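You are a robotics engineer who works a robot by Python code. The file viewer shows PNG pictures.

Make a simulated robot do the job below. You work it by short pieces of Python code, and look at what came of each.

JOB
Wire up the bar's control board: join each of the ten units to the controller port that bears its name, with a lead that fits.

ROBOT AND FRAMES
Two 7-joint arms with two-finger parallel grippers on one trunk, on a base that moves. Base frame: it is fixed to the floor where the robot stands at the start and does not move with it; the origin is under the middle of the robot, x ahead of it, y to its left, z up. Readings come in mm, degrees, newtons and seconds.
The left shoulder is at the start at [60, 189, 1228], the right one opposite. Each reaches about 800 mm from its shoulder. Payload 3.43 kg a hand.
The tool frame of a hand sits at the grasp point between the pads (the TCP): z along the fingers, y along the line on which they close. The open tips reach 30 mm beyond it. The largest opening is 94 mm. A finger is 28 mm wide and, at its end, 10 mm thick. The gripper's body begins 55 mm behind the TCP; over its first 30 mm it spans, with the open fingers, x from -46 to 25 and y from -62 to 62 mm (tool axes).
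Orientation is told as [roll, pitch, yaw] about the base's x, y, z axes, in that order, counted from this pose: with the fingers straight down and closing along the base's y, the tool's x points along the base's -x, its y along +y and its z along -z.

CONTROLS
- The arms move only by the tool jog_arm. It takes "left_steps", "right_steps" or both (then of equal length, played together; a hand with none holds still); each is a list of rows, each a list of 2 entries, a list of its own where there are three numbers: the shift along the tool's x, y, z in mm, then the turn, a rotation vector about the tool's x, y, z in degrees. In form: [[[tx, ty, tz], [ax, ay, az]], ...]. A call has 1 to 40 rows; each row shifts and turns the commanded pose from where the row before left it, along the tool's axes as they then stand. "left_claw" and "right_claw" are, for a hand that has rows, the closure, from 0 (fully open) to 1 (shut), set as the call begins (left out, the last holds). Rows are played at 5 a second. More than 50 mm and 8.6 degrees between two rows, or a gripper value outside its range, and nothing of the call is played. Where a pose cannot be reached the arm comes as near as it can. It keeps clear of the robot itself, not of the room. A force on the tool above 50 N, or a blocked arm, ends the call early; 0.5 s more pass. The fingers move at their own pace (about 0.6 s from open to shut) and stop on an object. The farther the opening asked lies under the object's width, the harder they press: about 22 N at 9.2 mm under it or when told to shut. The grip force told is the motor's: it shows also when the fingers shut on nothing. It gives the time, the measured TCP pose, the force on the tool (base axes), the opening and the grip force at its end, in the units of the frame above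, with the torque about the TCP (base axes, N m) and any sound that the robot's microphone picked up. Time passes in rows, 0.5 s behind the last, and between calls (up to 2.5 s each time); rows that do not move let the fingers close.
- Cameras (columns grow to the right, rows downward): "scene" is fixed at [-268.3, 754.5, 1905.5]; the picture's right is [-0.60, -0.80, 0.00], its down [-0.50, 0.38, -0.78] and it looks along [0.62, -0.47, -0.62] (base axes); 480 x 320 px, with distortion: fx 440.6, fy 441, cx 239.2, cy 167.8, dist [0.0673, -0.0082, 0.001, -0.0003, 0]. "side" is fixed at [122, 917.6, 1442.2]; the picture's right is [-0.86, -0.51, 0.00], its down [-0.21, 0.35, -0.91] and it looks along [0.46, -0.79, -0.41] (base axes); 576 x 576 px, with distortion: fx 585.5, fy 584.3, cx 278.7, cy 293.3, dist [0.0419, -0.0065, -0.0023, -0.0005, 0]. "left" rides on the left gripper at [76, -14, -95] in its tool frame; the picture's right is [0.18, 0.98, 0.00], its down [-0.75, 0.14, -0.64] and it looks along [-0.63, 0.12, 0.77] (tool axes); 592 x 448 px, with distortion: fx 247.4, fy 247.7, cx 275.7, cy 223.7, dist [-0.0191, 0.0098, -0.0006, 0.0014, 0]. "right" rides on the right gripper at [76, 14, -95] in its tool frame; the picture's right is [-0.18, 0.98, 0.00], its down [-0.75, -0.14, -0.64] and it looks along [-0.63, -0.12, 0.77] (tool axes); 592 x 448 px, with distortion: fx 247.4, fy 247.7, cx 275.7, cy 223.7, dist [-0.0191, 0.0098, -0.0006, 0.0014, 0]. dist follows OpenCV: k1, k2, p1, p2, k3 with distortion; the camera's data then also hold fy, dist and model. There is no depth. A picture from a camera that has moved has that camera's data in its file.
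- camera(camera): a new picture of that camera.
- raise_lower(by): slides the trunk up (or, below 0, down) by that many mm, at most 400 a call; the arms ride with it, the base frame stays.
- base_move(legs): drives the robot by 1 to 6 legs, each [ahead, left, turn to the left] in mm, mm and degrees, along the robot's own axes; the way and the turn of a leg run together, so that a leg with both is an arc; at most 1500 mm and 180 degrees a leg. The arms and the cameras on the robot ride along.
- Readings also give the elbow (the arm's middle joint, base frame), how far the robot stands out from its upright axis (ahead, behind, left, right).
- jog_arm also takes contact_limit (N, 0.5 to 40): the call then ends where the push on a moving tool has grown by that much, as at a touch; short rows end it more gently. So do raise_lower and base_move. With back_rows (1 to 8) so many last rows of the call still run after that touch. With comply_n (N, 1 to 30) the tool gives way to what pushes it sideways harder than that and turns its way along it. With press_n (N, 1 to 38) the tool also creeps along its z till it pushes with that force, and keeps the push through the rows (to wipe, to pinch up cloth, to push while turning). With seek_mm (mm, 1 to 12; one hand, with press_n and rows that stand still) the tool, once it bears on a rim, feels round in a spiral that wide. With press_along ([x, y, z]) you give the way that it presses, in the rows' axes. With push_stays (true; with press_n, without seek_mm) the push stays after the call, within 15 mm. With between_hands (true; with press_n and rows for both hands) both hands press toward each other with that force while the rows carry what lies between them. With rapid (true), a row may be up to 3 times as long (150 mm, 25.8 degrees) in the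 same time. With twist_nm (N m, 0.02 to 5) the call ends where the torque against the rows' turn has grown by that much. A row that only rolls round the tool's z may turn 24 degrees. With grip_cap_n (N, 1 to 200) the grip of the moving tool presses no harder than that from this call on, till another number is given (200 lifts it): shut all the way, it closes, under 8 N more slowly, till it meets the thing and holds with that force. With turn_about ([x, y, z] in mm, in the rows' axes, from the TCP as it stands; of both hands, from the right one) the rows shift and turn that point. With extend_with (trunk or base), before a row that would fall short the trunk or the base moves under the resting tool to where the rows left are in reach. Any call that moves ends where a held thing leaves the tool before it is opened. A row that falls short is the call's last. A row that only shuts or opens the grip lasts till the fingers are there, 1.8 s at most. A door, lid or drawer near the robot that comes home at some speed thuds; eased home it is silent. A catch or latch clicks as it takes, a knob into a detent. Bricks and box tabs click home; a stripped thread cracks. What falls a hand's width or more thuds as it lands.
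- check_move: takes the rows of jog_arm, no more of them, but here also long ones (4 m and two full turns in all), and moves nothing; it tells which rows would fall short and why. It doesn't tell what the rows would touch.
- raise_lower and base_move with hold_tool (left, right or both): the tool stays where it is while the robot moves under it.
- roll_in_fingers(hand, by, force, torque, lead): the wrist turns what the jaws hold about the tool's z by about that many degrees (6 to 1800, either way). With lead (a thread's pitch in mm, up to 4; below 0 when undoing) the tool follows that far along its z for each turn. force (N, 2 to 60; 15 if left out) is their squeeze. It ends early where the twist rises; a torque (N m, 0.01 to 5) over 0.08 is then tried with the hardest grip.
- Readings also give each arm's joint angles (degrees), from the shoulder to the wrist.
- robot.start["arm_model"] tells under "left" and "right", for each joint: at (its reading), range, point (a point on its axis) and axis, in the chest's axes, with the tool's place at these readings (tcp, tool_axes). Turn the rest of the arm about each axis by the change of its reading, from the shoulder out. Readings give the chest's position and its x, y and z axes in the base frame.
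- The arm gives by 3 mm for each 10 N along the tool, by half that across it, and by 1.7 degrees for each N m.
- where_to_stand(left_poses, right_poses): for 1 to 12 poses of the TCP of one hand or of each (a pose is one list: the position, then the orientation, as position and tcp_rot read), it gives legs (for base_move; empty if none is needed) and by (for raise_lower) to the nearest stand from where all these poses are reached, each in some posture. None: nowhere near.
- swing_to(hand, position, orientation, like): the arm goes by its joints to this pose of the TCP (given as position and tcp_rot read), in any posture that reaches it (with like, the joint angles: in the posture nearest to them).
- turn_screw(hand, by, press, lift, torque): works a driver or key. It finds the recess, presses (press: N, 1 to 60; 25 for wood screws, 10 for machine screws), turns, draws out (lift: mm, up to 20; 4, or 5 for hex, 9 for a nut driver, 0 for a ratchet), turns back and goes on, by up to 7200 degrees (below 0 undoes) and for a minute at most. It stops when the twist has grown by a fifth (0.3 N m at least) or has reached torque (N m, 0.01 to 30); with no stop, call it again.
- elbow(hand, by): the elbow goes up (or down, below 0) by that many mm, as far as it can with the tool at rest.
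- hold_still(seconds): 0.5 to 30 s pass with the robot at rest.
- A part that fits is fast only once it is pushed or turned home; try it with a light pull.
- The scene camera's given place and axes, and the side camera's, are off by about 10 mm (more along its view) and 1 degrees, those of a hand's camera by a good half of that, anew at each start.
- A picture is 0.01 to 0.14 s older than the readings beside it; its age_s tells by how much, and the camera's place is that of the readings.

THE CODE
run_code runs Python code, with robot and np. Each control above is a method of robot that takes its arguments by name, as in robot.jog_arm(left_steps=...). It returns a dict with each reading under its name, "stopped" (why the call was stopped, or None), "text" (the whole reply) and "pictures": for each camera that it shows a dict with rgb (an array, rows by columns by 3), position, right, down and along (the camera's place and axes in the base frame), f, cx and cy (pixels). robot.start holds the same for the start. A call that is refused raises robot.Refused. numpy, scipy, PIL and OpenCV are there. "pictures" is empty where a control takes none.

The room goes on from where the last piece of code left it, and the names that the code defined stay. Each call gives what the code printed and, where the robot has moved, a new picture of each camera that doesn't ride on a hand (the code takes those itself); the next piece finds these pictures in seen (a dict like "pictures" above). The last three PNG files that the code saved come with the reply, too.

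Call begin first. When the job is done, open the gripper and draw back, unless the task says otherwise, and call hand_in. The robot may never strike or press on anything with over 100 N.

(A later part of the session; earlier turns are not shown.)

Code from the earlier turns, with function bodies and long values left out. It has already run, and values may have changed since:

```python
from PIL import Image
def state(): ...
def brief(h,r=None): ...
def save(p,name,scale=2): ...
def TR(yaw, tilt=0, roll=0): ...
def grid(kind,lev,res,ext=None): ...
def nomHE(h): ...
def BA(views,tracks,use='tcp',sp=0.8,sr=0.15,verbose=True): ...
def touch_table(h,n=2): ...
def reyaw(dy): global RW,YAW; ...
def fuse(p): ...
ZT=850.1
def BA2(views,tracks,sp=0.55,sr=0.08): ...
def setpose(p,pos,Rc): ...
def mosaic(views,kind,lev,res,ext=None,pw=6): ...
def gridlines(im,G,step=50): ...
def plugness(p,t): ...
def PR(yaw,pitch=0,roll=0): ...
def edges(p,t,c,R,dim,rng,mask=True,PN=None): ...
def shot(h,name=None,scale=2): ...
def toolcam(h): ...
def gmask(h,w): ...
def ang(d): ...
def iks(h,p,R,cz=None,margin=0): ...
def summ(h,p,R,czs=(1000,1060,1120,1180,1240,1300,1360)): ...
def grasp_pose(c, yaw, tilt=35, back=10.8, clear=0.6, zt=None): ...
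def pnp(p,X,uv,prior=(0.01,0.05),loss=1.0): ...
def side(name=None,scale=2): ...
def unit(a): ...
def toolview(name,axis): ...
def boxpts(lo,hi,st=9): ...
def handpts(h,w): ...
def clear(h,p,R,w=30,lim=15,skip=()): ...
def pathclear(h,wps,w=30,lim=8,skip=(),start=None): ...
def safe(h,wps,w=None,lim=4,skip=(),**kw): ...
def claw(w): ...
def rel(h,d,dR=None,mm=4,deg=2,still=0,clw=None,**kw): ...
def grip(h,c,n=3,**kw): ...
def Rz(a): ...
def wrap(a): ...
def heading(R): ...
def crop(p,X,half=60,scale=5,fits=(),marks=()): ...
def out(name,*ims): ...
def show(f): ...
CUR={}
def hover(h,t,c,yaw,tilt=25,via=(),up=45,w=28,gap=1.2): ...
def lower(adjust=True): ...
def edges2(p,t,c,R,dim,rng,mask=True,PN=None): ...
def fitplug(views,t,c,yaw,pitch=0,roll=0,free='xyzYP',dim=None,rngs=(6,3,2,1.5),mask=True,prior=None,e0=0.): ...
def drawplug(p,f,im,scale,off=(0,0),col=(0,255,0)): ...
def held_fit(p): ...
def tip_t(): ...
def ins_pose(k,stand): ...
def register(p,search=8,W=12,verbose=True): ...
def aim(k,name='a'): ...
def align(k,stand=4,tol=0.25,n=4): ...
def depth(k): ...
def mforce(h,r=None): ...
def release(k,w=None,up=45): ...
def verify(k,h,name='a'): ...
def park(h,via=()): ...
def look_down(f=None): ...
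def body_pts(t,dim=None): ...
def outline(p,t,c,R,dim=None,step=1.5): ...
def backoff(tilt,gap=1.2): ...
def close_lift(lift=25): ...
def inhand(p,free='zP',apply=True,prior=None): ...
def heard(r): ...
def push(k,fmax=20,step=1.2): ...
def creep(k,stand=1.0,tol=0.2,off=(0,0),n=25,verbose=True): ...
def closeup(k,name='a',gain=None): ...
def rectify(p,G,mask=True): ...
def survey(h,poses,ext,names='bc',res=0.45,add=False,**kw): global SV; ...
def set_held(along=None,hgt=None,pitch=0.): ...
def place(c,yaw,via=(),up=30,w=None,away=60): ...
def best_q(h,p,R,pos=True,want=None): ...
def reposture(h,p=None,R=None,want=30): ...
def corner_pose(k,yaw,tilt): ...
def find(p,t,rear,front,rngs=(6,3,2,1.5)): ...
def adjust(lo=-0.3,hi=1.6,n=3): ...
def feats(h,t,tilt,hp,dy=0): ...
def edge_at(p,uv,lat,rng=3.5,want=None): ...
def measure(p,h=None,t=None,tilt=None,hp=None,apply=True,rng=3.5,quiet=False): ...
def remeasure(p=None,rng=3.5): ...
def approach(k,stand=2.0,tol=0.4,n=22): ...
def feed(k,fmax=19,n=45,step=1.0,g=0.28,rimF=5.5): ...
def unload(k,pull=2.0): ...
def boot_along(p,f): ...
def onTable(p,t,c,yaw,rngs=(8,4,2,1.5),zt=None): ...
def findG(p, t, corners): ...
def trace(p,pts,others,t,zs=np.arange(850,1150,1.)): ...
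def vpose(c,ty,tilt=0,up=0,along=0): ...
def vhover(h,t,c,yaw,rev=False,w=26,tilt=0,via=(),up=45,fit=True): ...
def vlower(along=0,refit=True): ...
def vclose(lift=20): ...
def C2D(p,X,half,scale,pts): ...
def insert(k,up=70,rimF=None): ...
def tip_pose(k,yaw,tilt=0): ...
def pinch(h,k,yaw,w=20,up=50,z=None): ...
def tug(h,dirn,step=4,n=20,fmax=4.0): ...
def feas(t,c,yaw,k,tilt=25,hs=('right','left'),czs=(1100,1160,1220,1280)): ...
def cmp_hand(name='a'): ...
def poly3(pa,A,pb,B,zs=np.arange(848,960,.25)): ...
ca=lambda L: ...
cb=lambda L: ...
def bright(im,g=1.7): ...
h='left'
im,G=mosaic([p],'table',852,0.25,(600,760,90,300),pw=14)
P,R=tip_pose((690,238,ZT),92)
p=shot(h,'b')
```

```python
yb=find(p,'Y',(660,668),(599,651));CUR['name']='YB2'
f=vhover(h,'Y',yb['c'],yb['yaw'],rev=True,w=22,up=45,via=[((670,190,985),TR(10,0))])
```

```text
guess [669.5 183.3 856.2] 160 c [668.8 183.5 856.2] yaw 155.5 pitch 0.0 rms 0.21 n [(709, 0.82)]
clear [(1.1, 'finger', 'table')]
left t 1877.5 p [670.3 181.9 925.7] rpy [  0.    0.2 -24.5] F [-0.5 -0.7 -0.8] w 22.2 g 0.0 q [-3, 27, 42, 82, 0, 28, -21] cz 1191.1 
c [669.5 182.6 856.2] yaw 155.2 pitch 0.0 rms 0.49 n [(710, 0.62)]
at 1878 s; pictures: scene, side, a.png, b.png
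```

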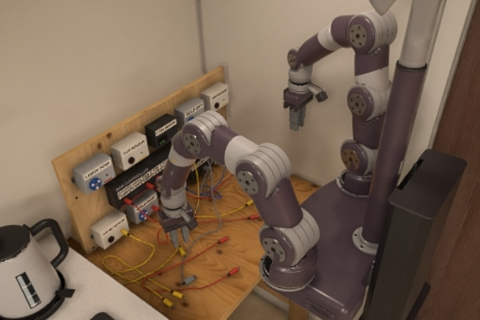

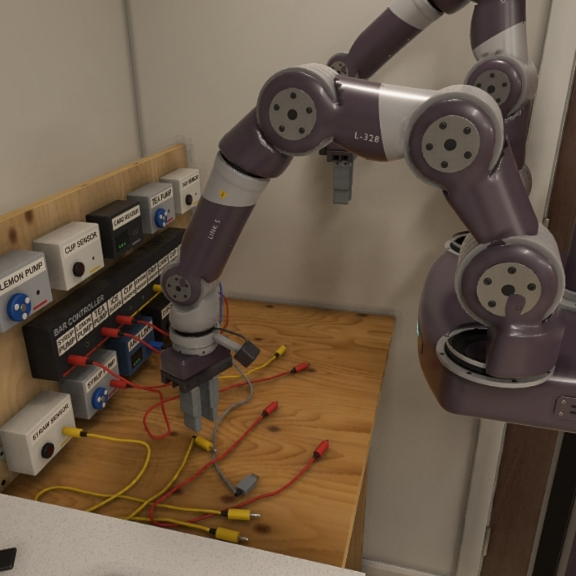

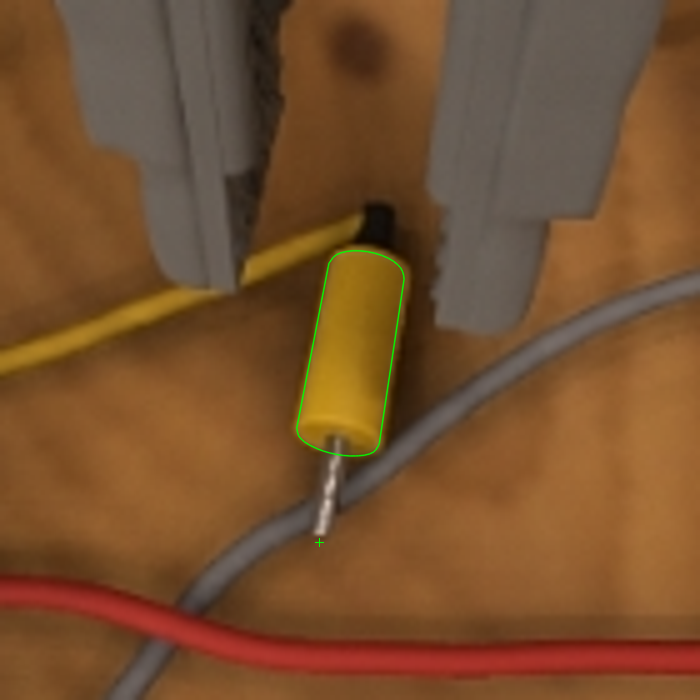

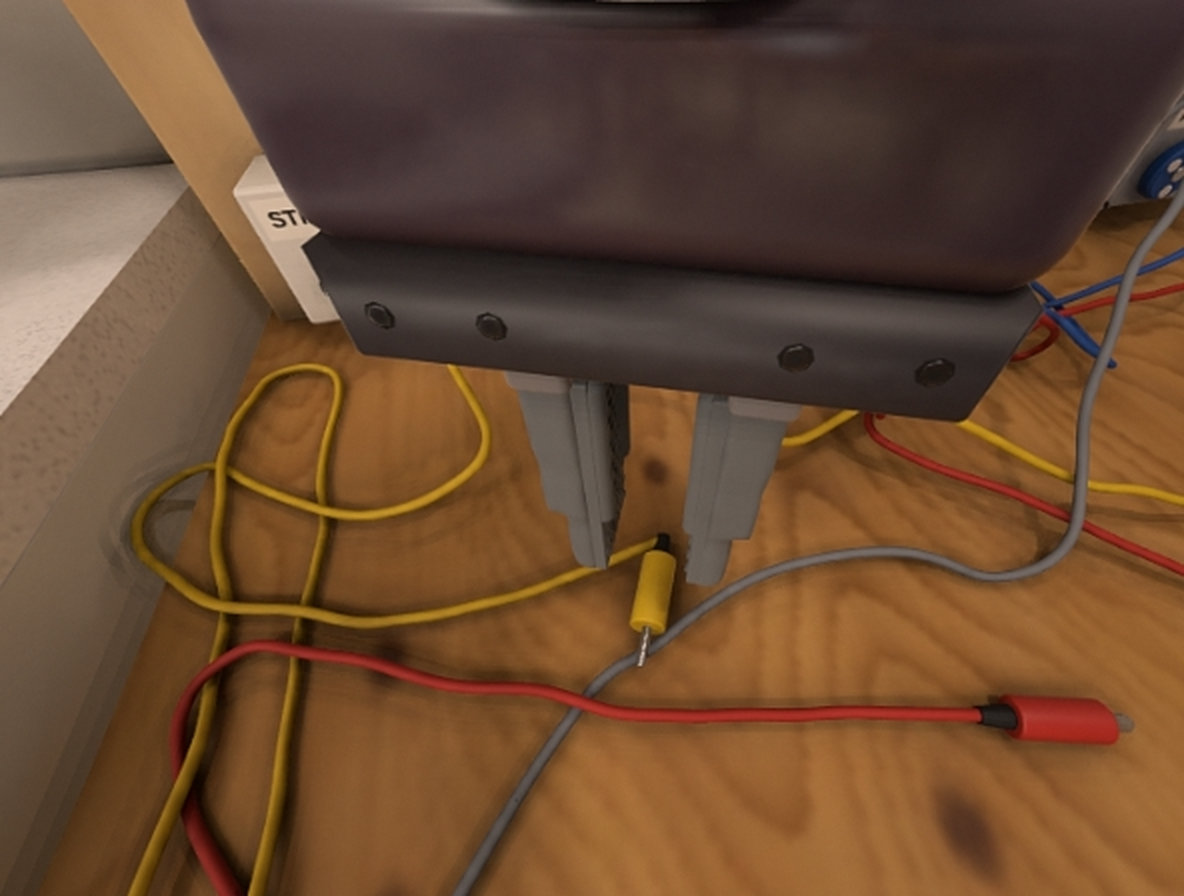

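```python
vlower(along=-5)
```

```text
17 up c [670.  182.2 856.2] yaw 154.3 pitch 0.0 rms 0.57 n [(711, 0.53)]
left t 1882.2 p [665.2 185.9 884.2] rpy [ -0.2  -0.2 -24.8] F [ 0.6 -0.4  0.4] w 22.2 g 0.0 q [-3, 32, 45, 80, 1, 22, -23] cz 1191.1 STOP: stopped in row 3 (left hand): the force on the tool changed by as much as was asked; the commanded pose now lies on the row's line, as far along as the tool got
tip z [664.6 186.8   4.2]
at 1883 s; pictures: scene, side, a.png
```

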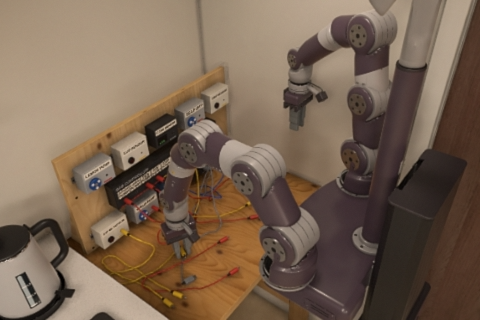

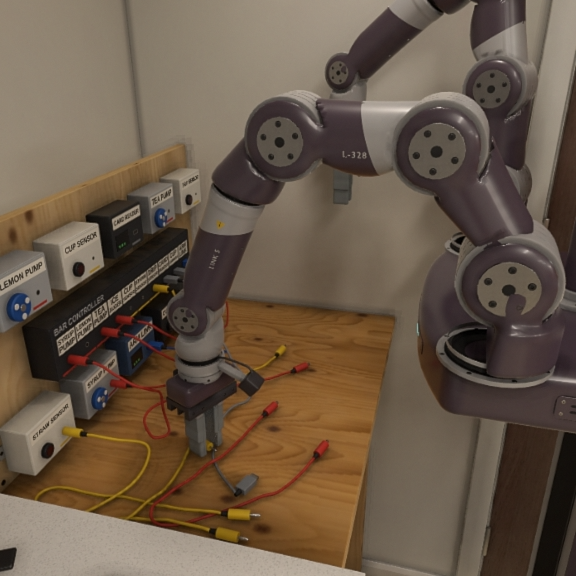

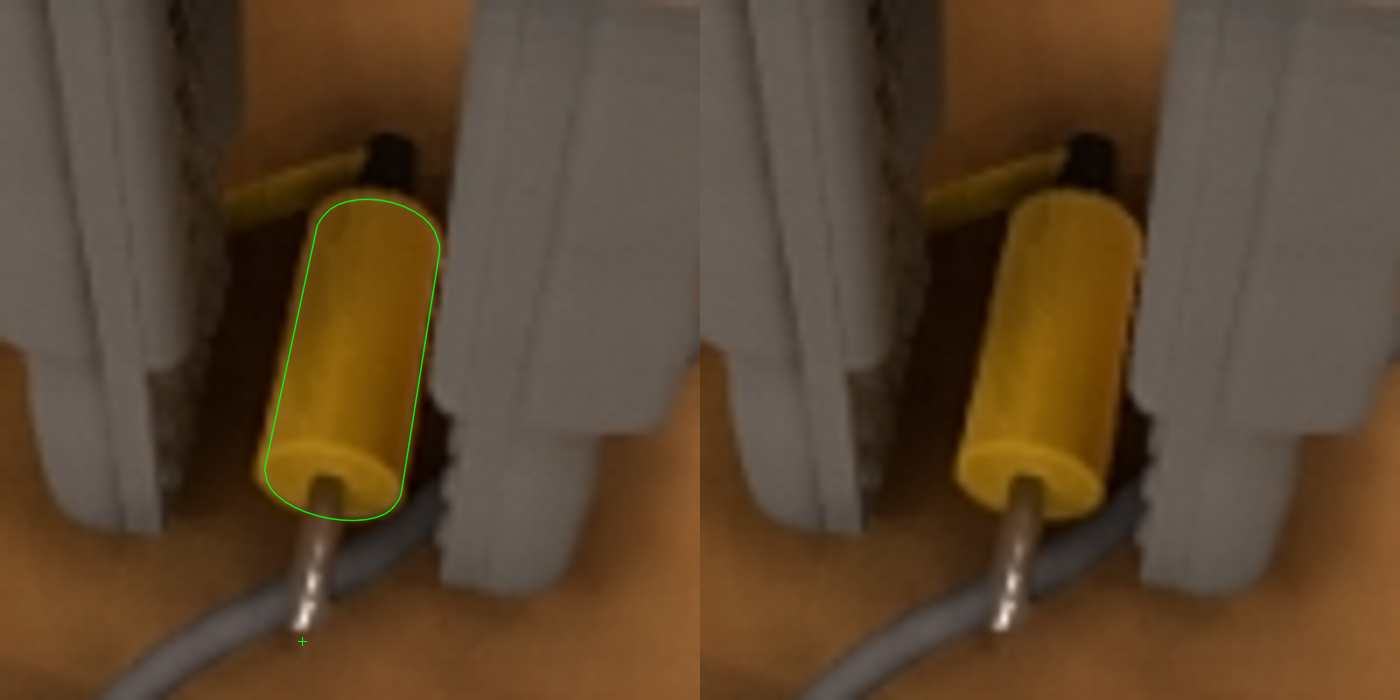

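```python
rel(h,[0,0,-0.6]);vclose(15)
pp=place([696,158],-88,up=15,w=22,away=70)
```

```text
left t 1885.3 p [665.3 185.5 884.1] rpy [  0.1  -0.4 -24.9] F [ 0.7 -0.9  2.4] w 11.9 g 22.2 q [-3, 32, 45, 80, 0, 22, -22] cz 1191.1 
left t 1887.2 p [665.9 185.5 897.6] rpy [  0.2  -0.4 -24.8] F [ 0.5  1.  -0.3] w 11.9 g 22.5 q [-3, 30, 44, 82, 0, 24, -22] cz 1191.1 
left t 1894.6 p [696.1 151.2 883.9] rpy [-0.1 -0.1 91.7] F [0.  0.4 0.2] w 11.9 g 22.1 q [-7, 38, 40, 74, 0, 28, 100] cz 1192.2 STOP: stopped in row 11 (left hand): the force on the tool changed by as much as was asked; the commanded pose now lies on the row's line, as far along as the tool got
at 1899 s; pictures: scene, side, c.png, b.png
```

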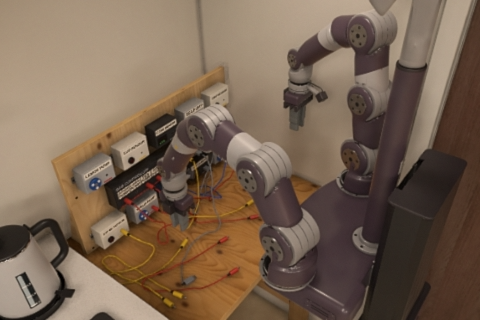

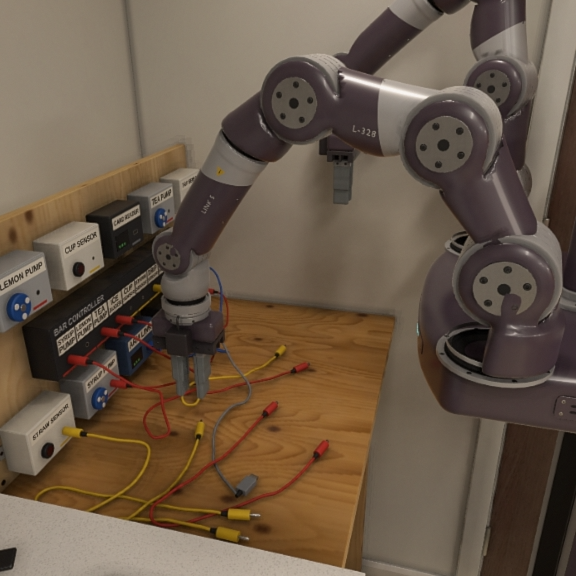

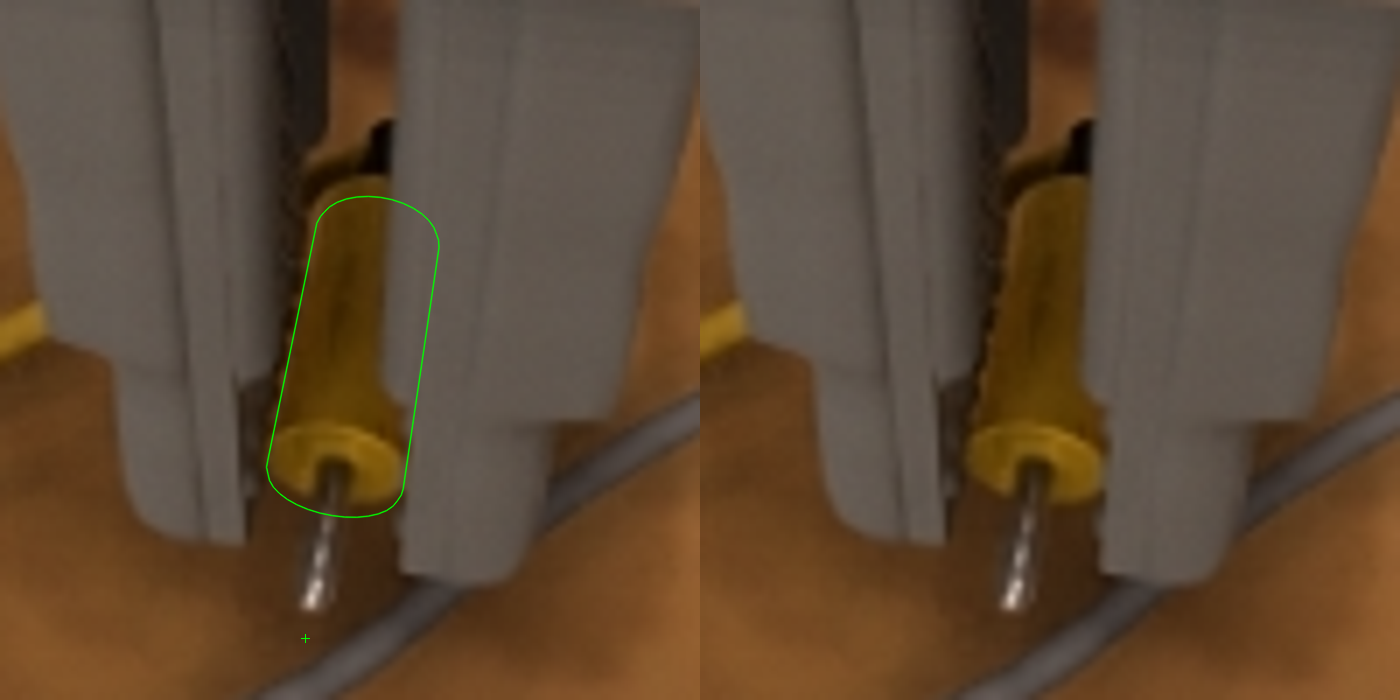

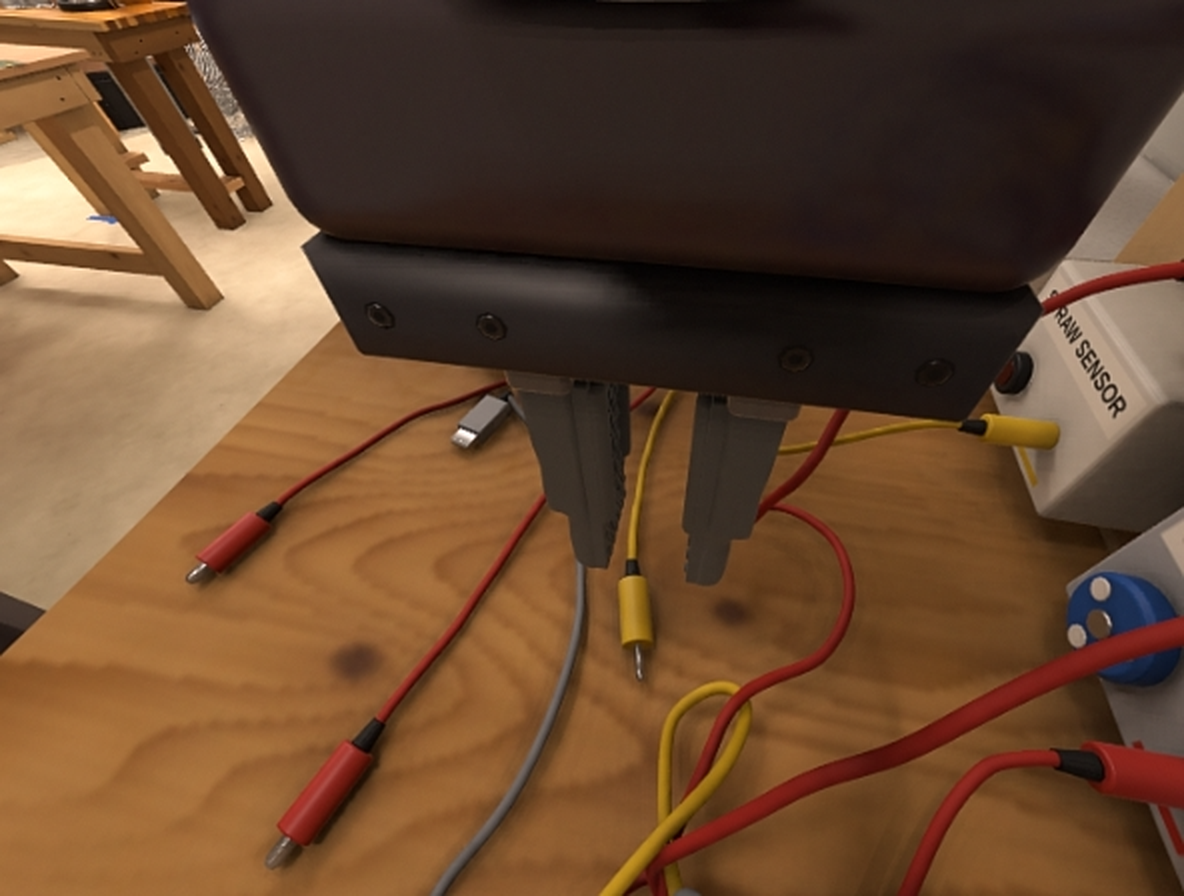

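```python
yb=find(pp,'Y',(633,578),(638,645))
f=hover(h,'Y',yb['c'],yb['yaw'],25,via=[((665,170,1010),TR(70,0)),((660,175,1010),TR(-30,8))],w=22,up=45)
```

```text
guess [689.1 155.3 856.2] -74 c [688.7 154.6 856.2] yaw -72.8 pitch 0.0 rms 0.29 n [(714, 0.62)]
clear [(1.1, 'finger', 'table')]
left t 1905.6 p [683.4 165.8 924.5] rpy [ -0.3 -25.3 -72.6] F [0.1 0.1 0. ] w 21.8 g 0.0 q [7, 20, 62, 68, 47, 35, -120] cz 1190.4 
c [687.8 153.7 856.2] yaw -74.7 pitch 0.0 rms 0.38 n [(715, 0.83)]
at 1906 s; pictures: scene, side, a.png, b.png
```

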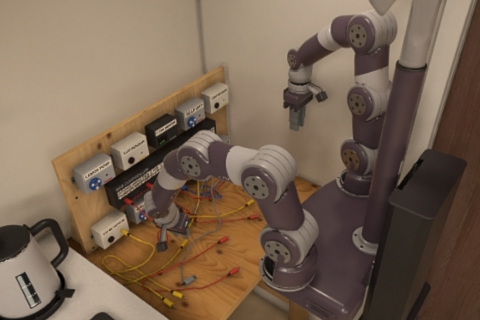

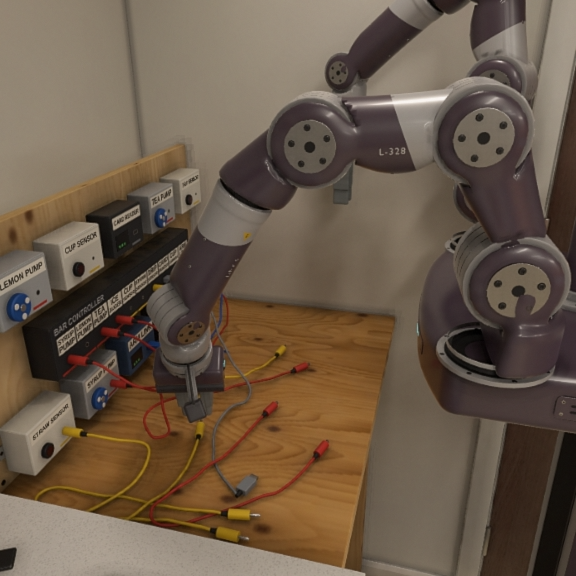

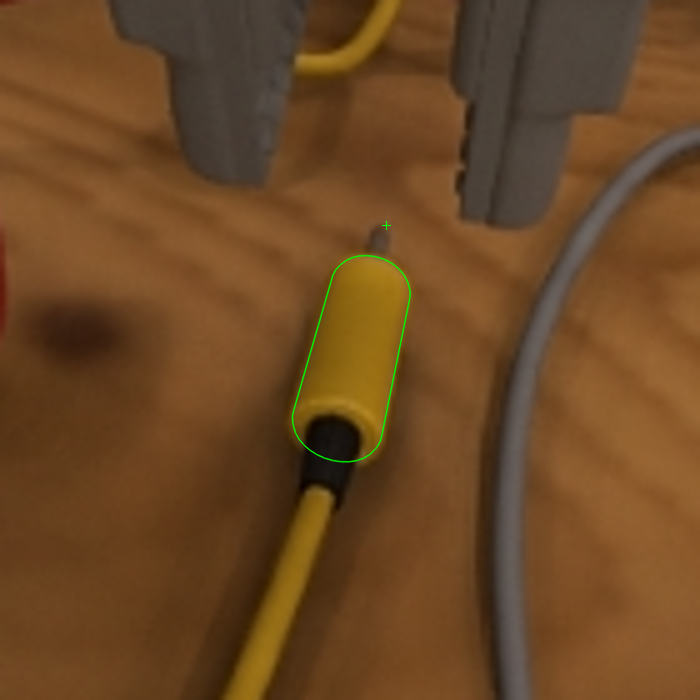

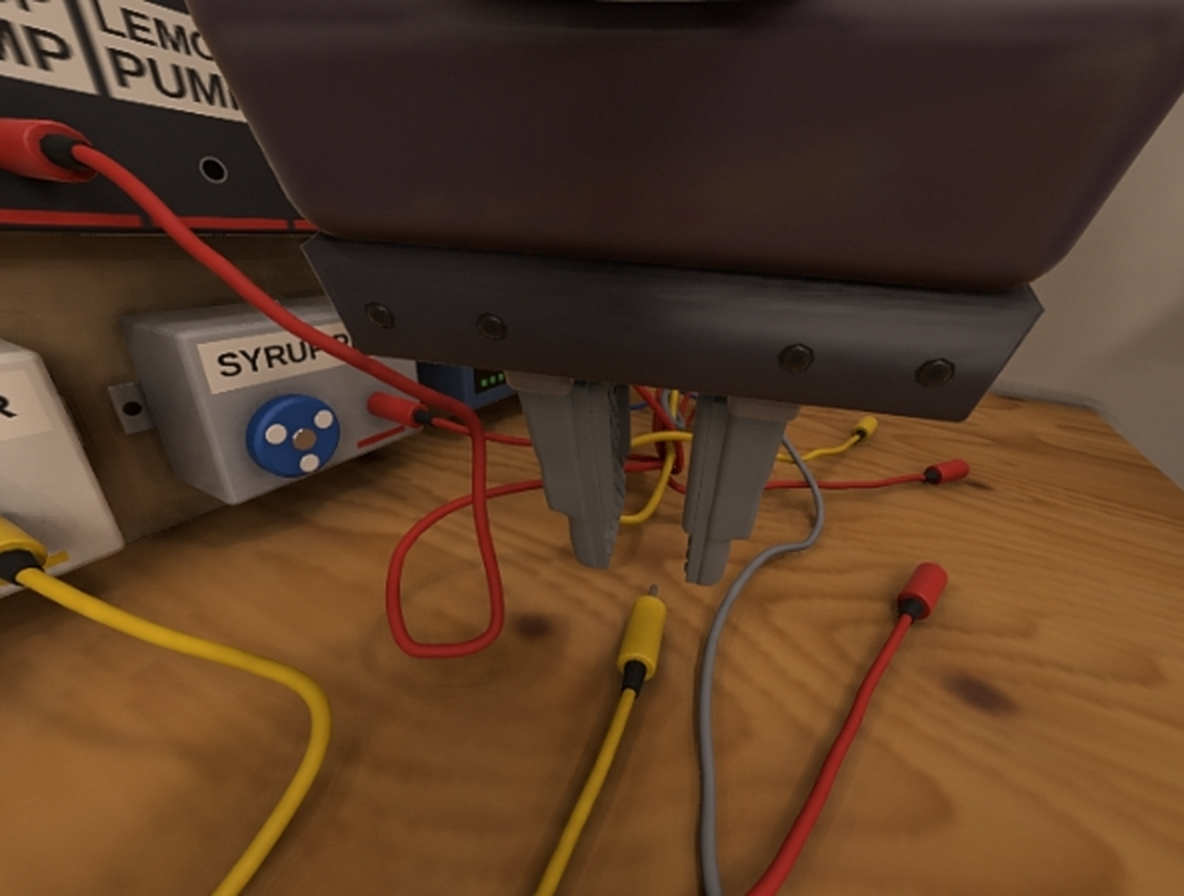

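```python
lower();adjust();close_lift(25)
```

```text
16 up c [688.6 153.2 856.2] yaw -73.7 pitch 0.0 rms 0.53 n [(716, 0.59)]
left t 1911.6 p [685.4 164.8 883.1] rpy [  0.1 -25.  -74.6] F [-0.1 -0.8  0.2] w 21.8 g 0.0 q [7, 27, 64, 62, 50, 33, -125] cz 1190.4 STOP: stopped in row 8 (left hand): the force on the tool changed by as much as was asked; the commanded pose now lies on the row's line, as far along as the tool got
corner z -0.3
c [688.2 155.5 856.8] yaw -74.7 pitch 0.0 rms 0.59 n [(717, 0.55)]
plug middle from corner: along 10.4 (want 12.8) side -0.2 up 7.0 yaw diff -0.1
corner z -1.0
c [688.3 156.  856.2] yaw -75.0 pitch 0.0 rms 0.72 n [(718, 0.57)]
plug middle from corner: along 13.0 (want 12.8) side 0.6 up 7.0 yaw diff -0.4
left t 1917.2 p [683.1 166.  883.4] rpy [  0.1 -25.  -74.6] F [-0.1 -0.3  0.7] w 11.9 g 22.2 q [7, 27, 65, 62, 50, 33, -125] cz 1190.4 
left t 1919.8 p [683.5 166.7 908. ] rpy [  0.1 -25.  -74.6] F [ 0.3  0.7 -0.2] w 11.9 g 22.0 q [7, 22, 63, 65, 47, 35, -122] cz 1190.4
at 1920 s; pictures: scene, side, a.png, b.png
```

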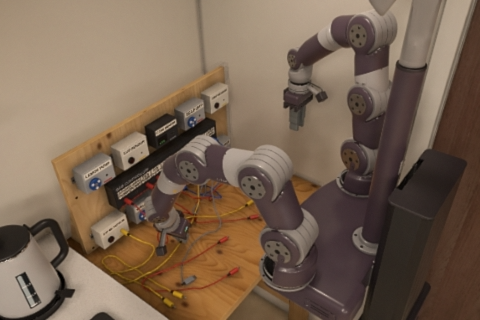

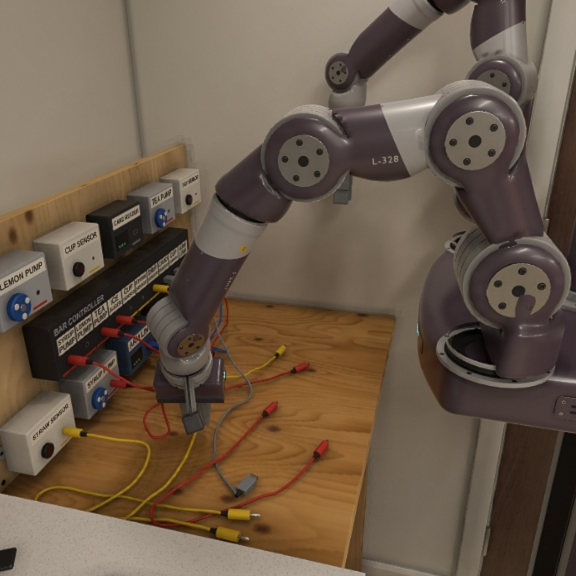

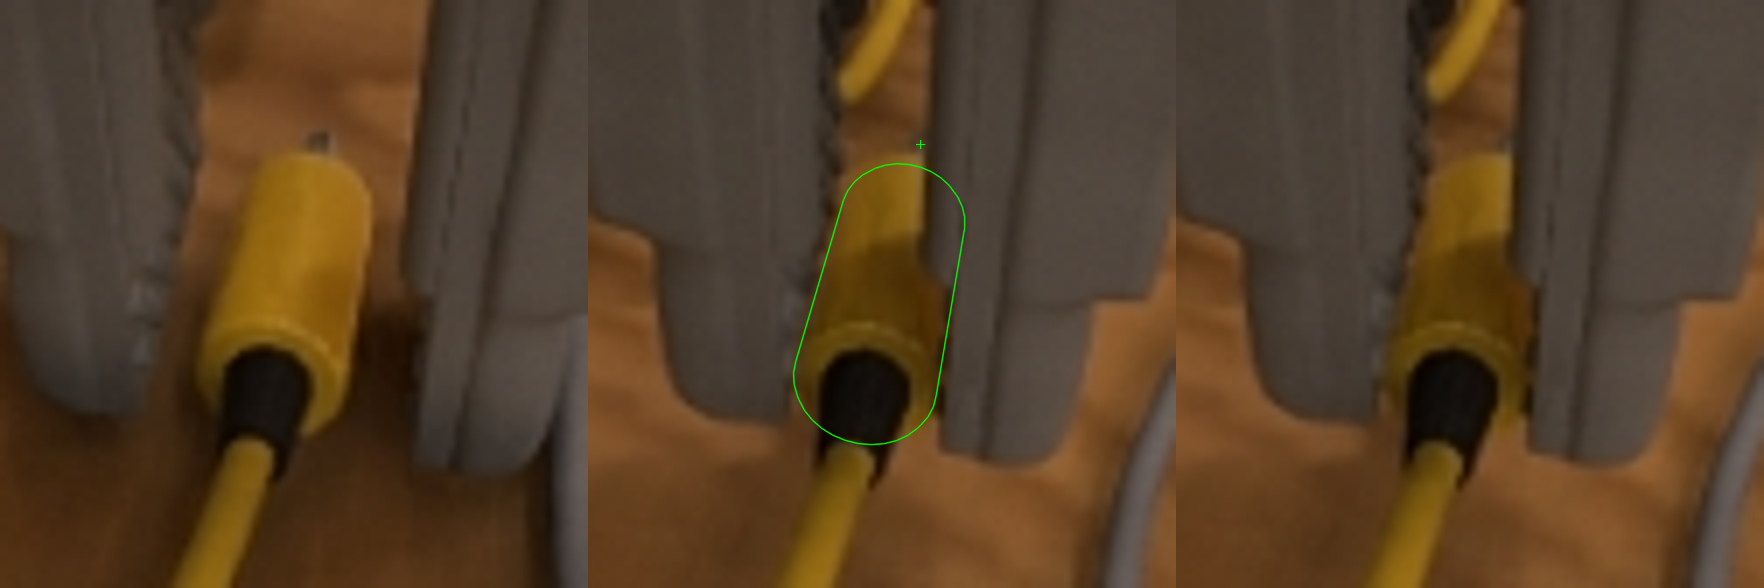

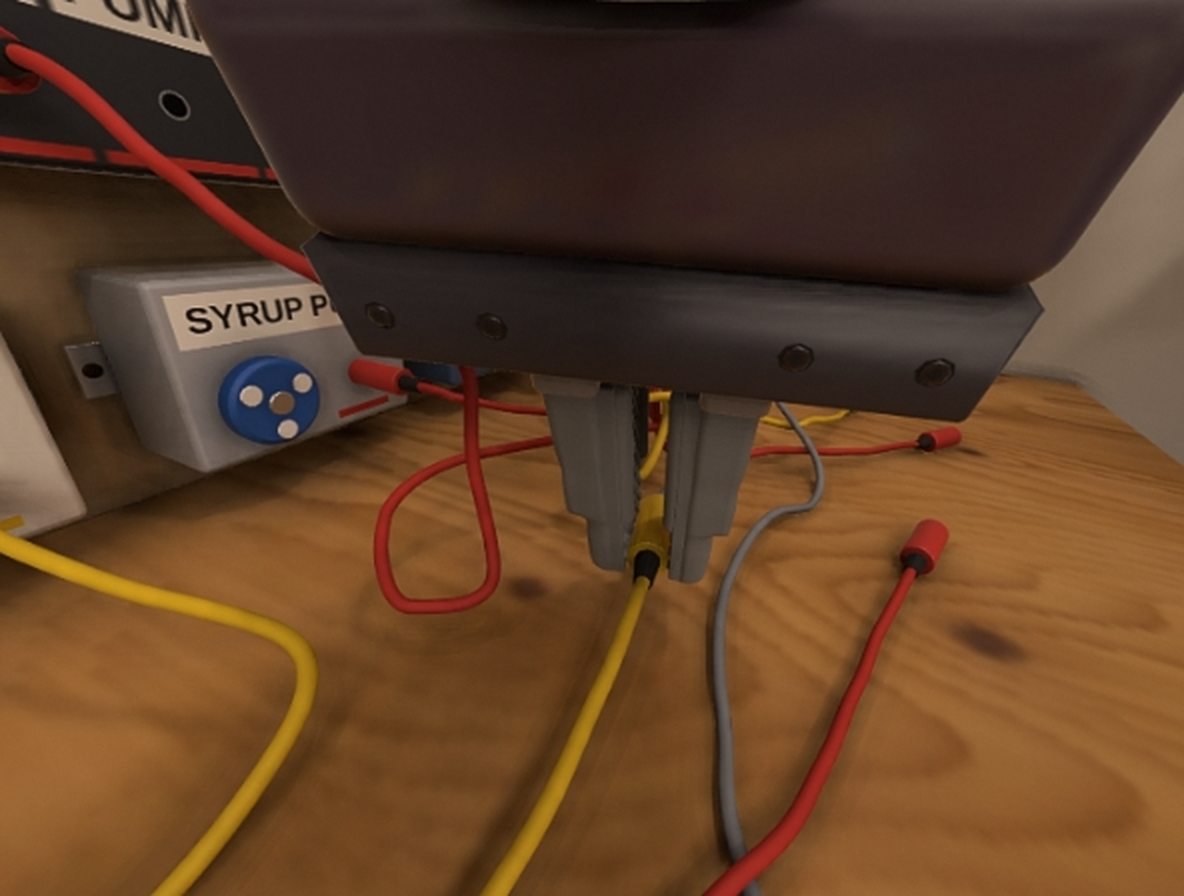

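```python
k='c5';ip,iR=ins_pose(k,22)
safe(h,[((690,140,1000),TR(-55,25)),((725,60,1035),TR(-25,25)),(ip-[35,-10,-5],iR),(ip,iR)],contact_limit=3);state();brief(h);print(mforce(h));aim(k,'c');cmp_hand();save(CUR['pic'],'b')
```

```text
left t 1932.2 p [ 794.   -10.5 1022.8] rpy [  0.2 -24.6  -0.2] F [ 0.1  0.2 -0.7] w 11.9 g 21.9 q [-26, 38, 22, 71, -24, 28, 46] cz 1191.1 
left t 1932.9 p [ 793.7  -10.6 1022.8] rpy [  0.2 -24.6  -0.3] F [-0.4  0.2 -1. ] w 11.9 g 21.7 q [-26, 38, 22, 71, -24, 28, 46] cz 1191.1 
[ 0.05  0.01 -0.03]
register n 103 med 0.12 dtcp [-0.55 -0.56  0.04] drot [-0.02 -0.   -0.02]
socket - tip [22.77 -0.5   0.31] axis yaw -0.2 pitch -0.4
at 1933 s; pictures: scene, side, c.png, a.png, b.png
```

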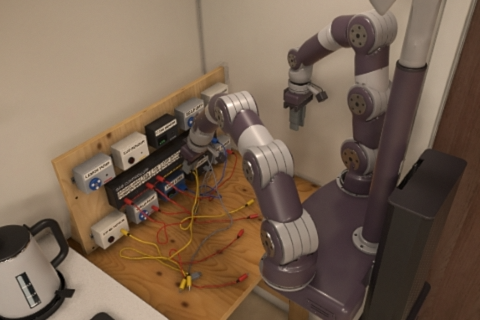

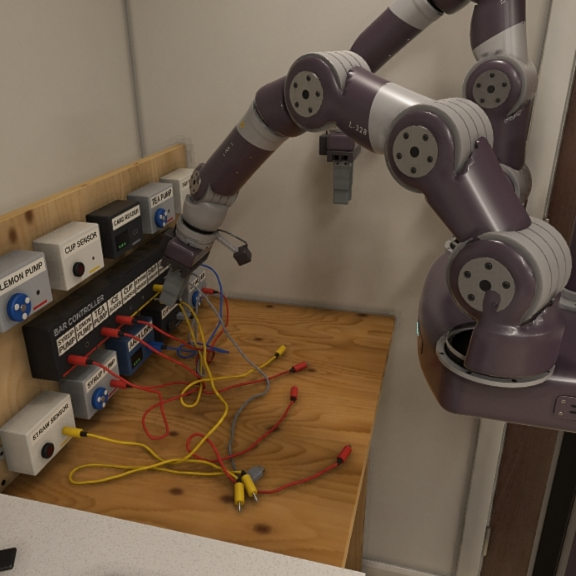

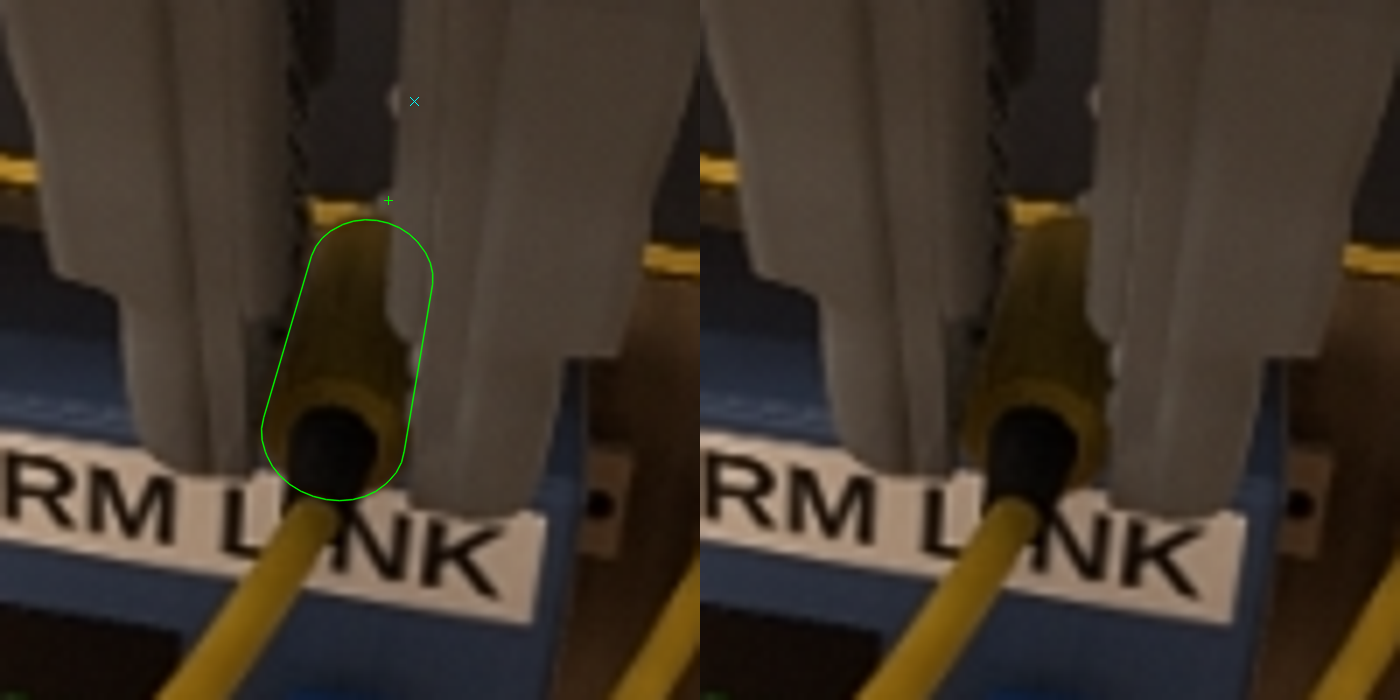

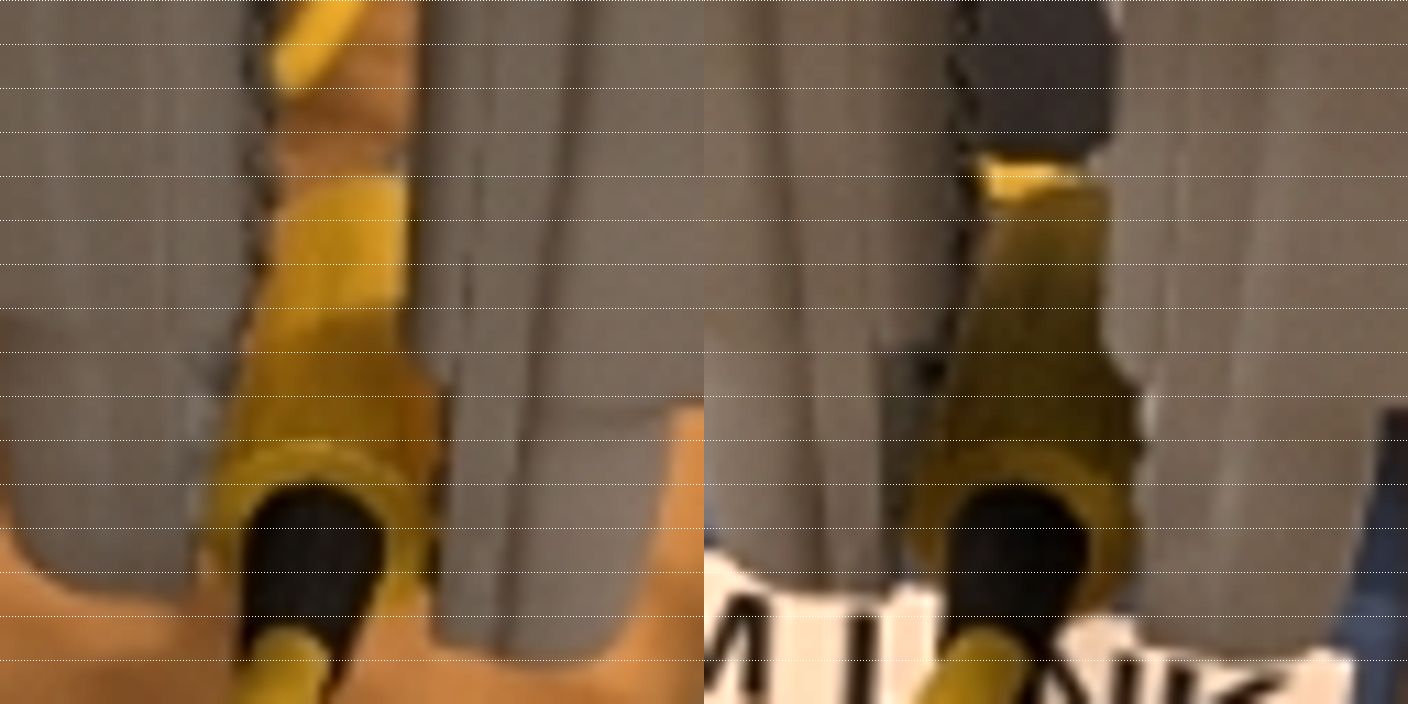

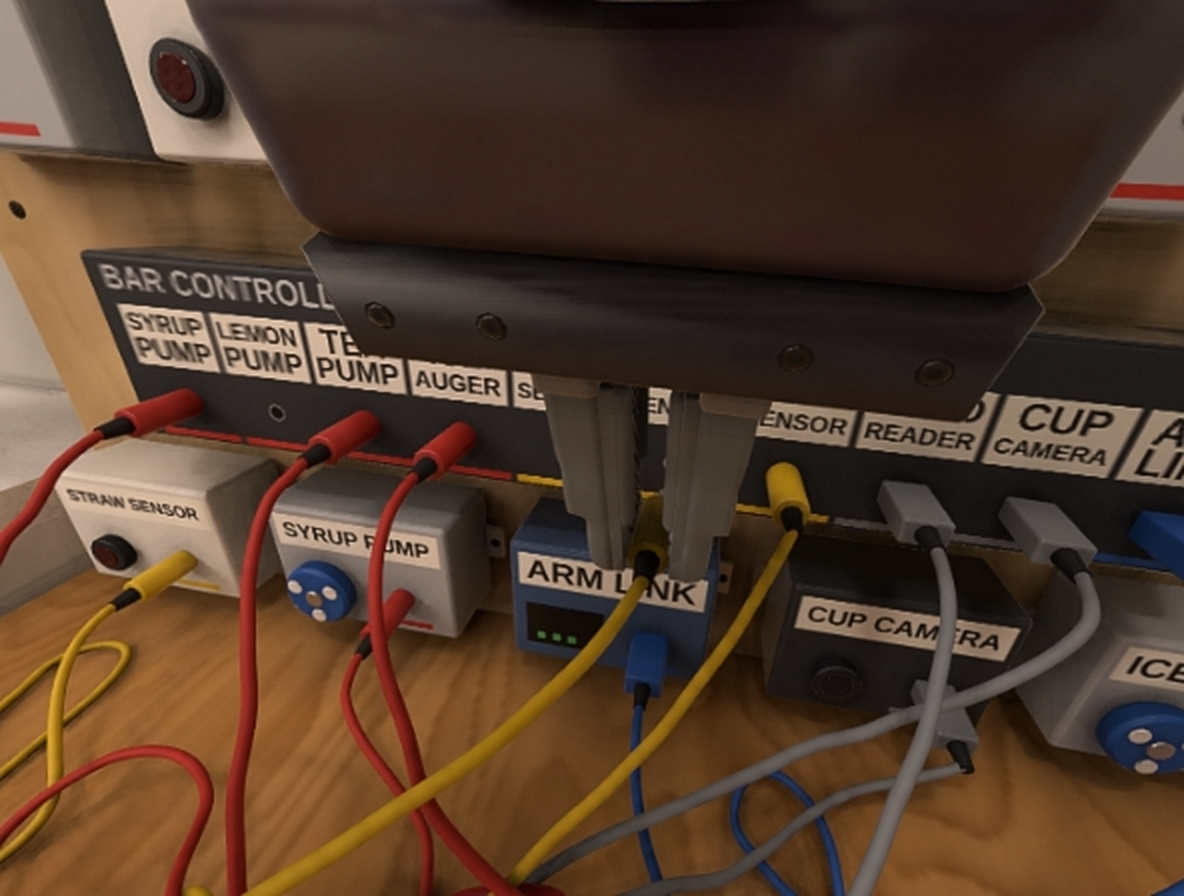

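```python
set_held(13.4,7.3,-0.7);insert('c5',up=50)
```

```text
approach [[22.4, -0.5, 0.4], [9.0, 1.0, 0.9], [6.9, 0.3, -0.3], [5.8, -0.2, -0.2], [3.8, 0.1, -0.0], [2.0, 0.3, -0.0]] rot err 0.3
[0,0,0][-1.8,0.5,-0.1] [0,0,0][0.0,0.4,-0.1] [0,0,-1][0.6,0.3,-0.2] [0,0,0][2.0,0.3,0.3] [-1,0,-2][2.0,0.3,0.3] [-2,1,-1][2.7,0.2,0.3] [-3,1,0][3.5,0.2,0.3] [-4,1,-1][4.2,0.2,0.3] [-3,1,-1][5.7,0.2,0.3] [-3,1,-1][6.9,0.2,0.3] [-5,1,0][7.4,0.2,0.3] [-6,1,1][7.5,0.2,0.2] [-6,0,1][7.9,0.2,0.2] [-8,-2,1][8.3,0.2,0.2] [-9,-1,2][8.7,0.2,0.2] [-10,-2,0][9.1,0.3,0.2] [-11,-2,0][9.2,0.3,0.2] [-12,0,1][9.5,0.3,0.2] [-9,0,-1][13.5,0.2,0.3]SNAP [-10,0,-1][13.6,0.2,0.3] [-10,1,0][13.6,0.2,0.3] [-13,2,2][13.7,0.2,0.3] [-15,0,1][13.7,0.2,0.2]
['heard: snap']
snap
left t 1961.4 p [ 829.2  -11.7 1021.6] rpy [  0.2 -25.2   0.1] F [-15.   -0.7  -0.8] w 11.9 g 21.7 q [-25, 47, 17, 62, -20, 32, 40] cz 1191.2 
pull test [ 2.2 -0.3 -2.4] depth [13.59  0.24  0.37] was [13.67  0.25  0.24] []
left t 1966.9 p [ 829.3  -11.7 1021.1] rpy [  0.1 -25.9   0. ] F [ 0.2  0.1 -0.7] w 21.8 g 0.1 q [-25, 45, 18, 64, -22, 31, 42] cz 1190.6 
left t 1970.8 p [ 792.3  -10.7 1073.6] rpy [  0.1 -26.    0.2] F [-0.8  0.6 -0.8] w 21.8 g 0.0 q [-27, 33, 20, 73, -22, 32, 44] cz 1190.6 
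register n 166 med 0.09 dtcp [-0.34  0.19 -0.15] drot [-0.04  0.02 -0.06]
seat gap -1.1
at 1971 s; pictures: scene, side, c.png, a.png, b.png
```

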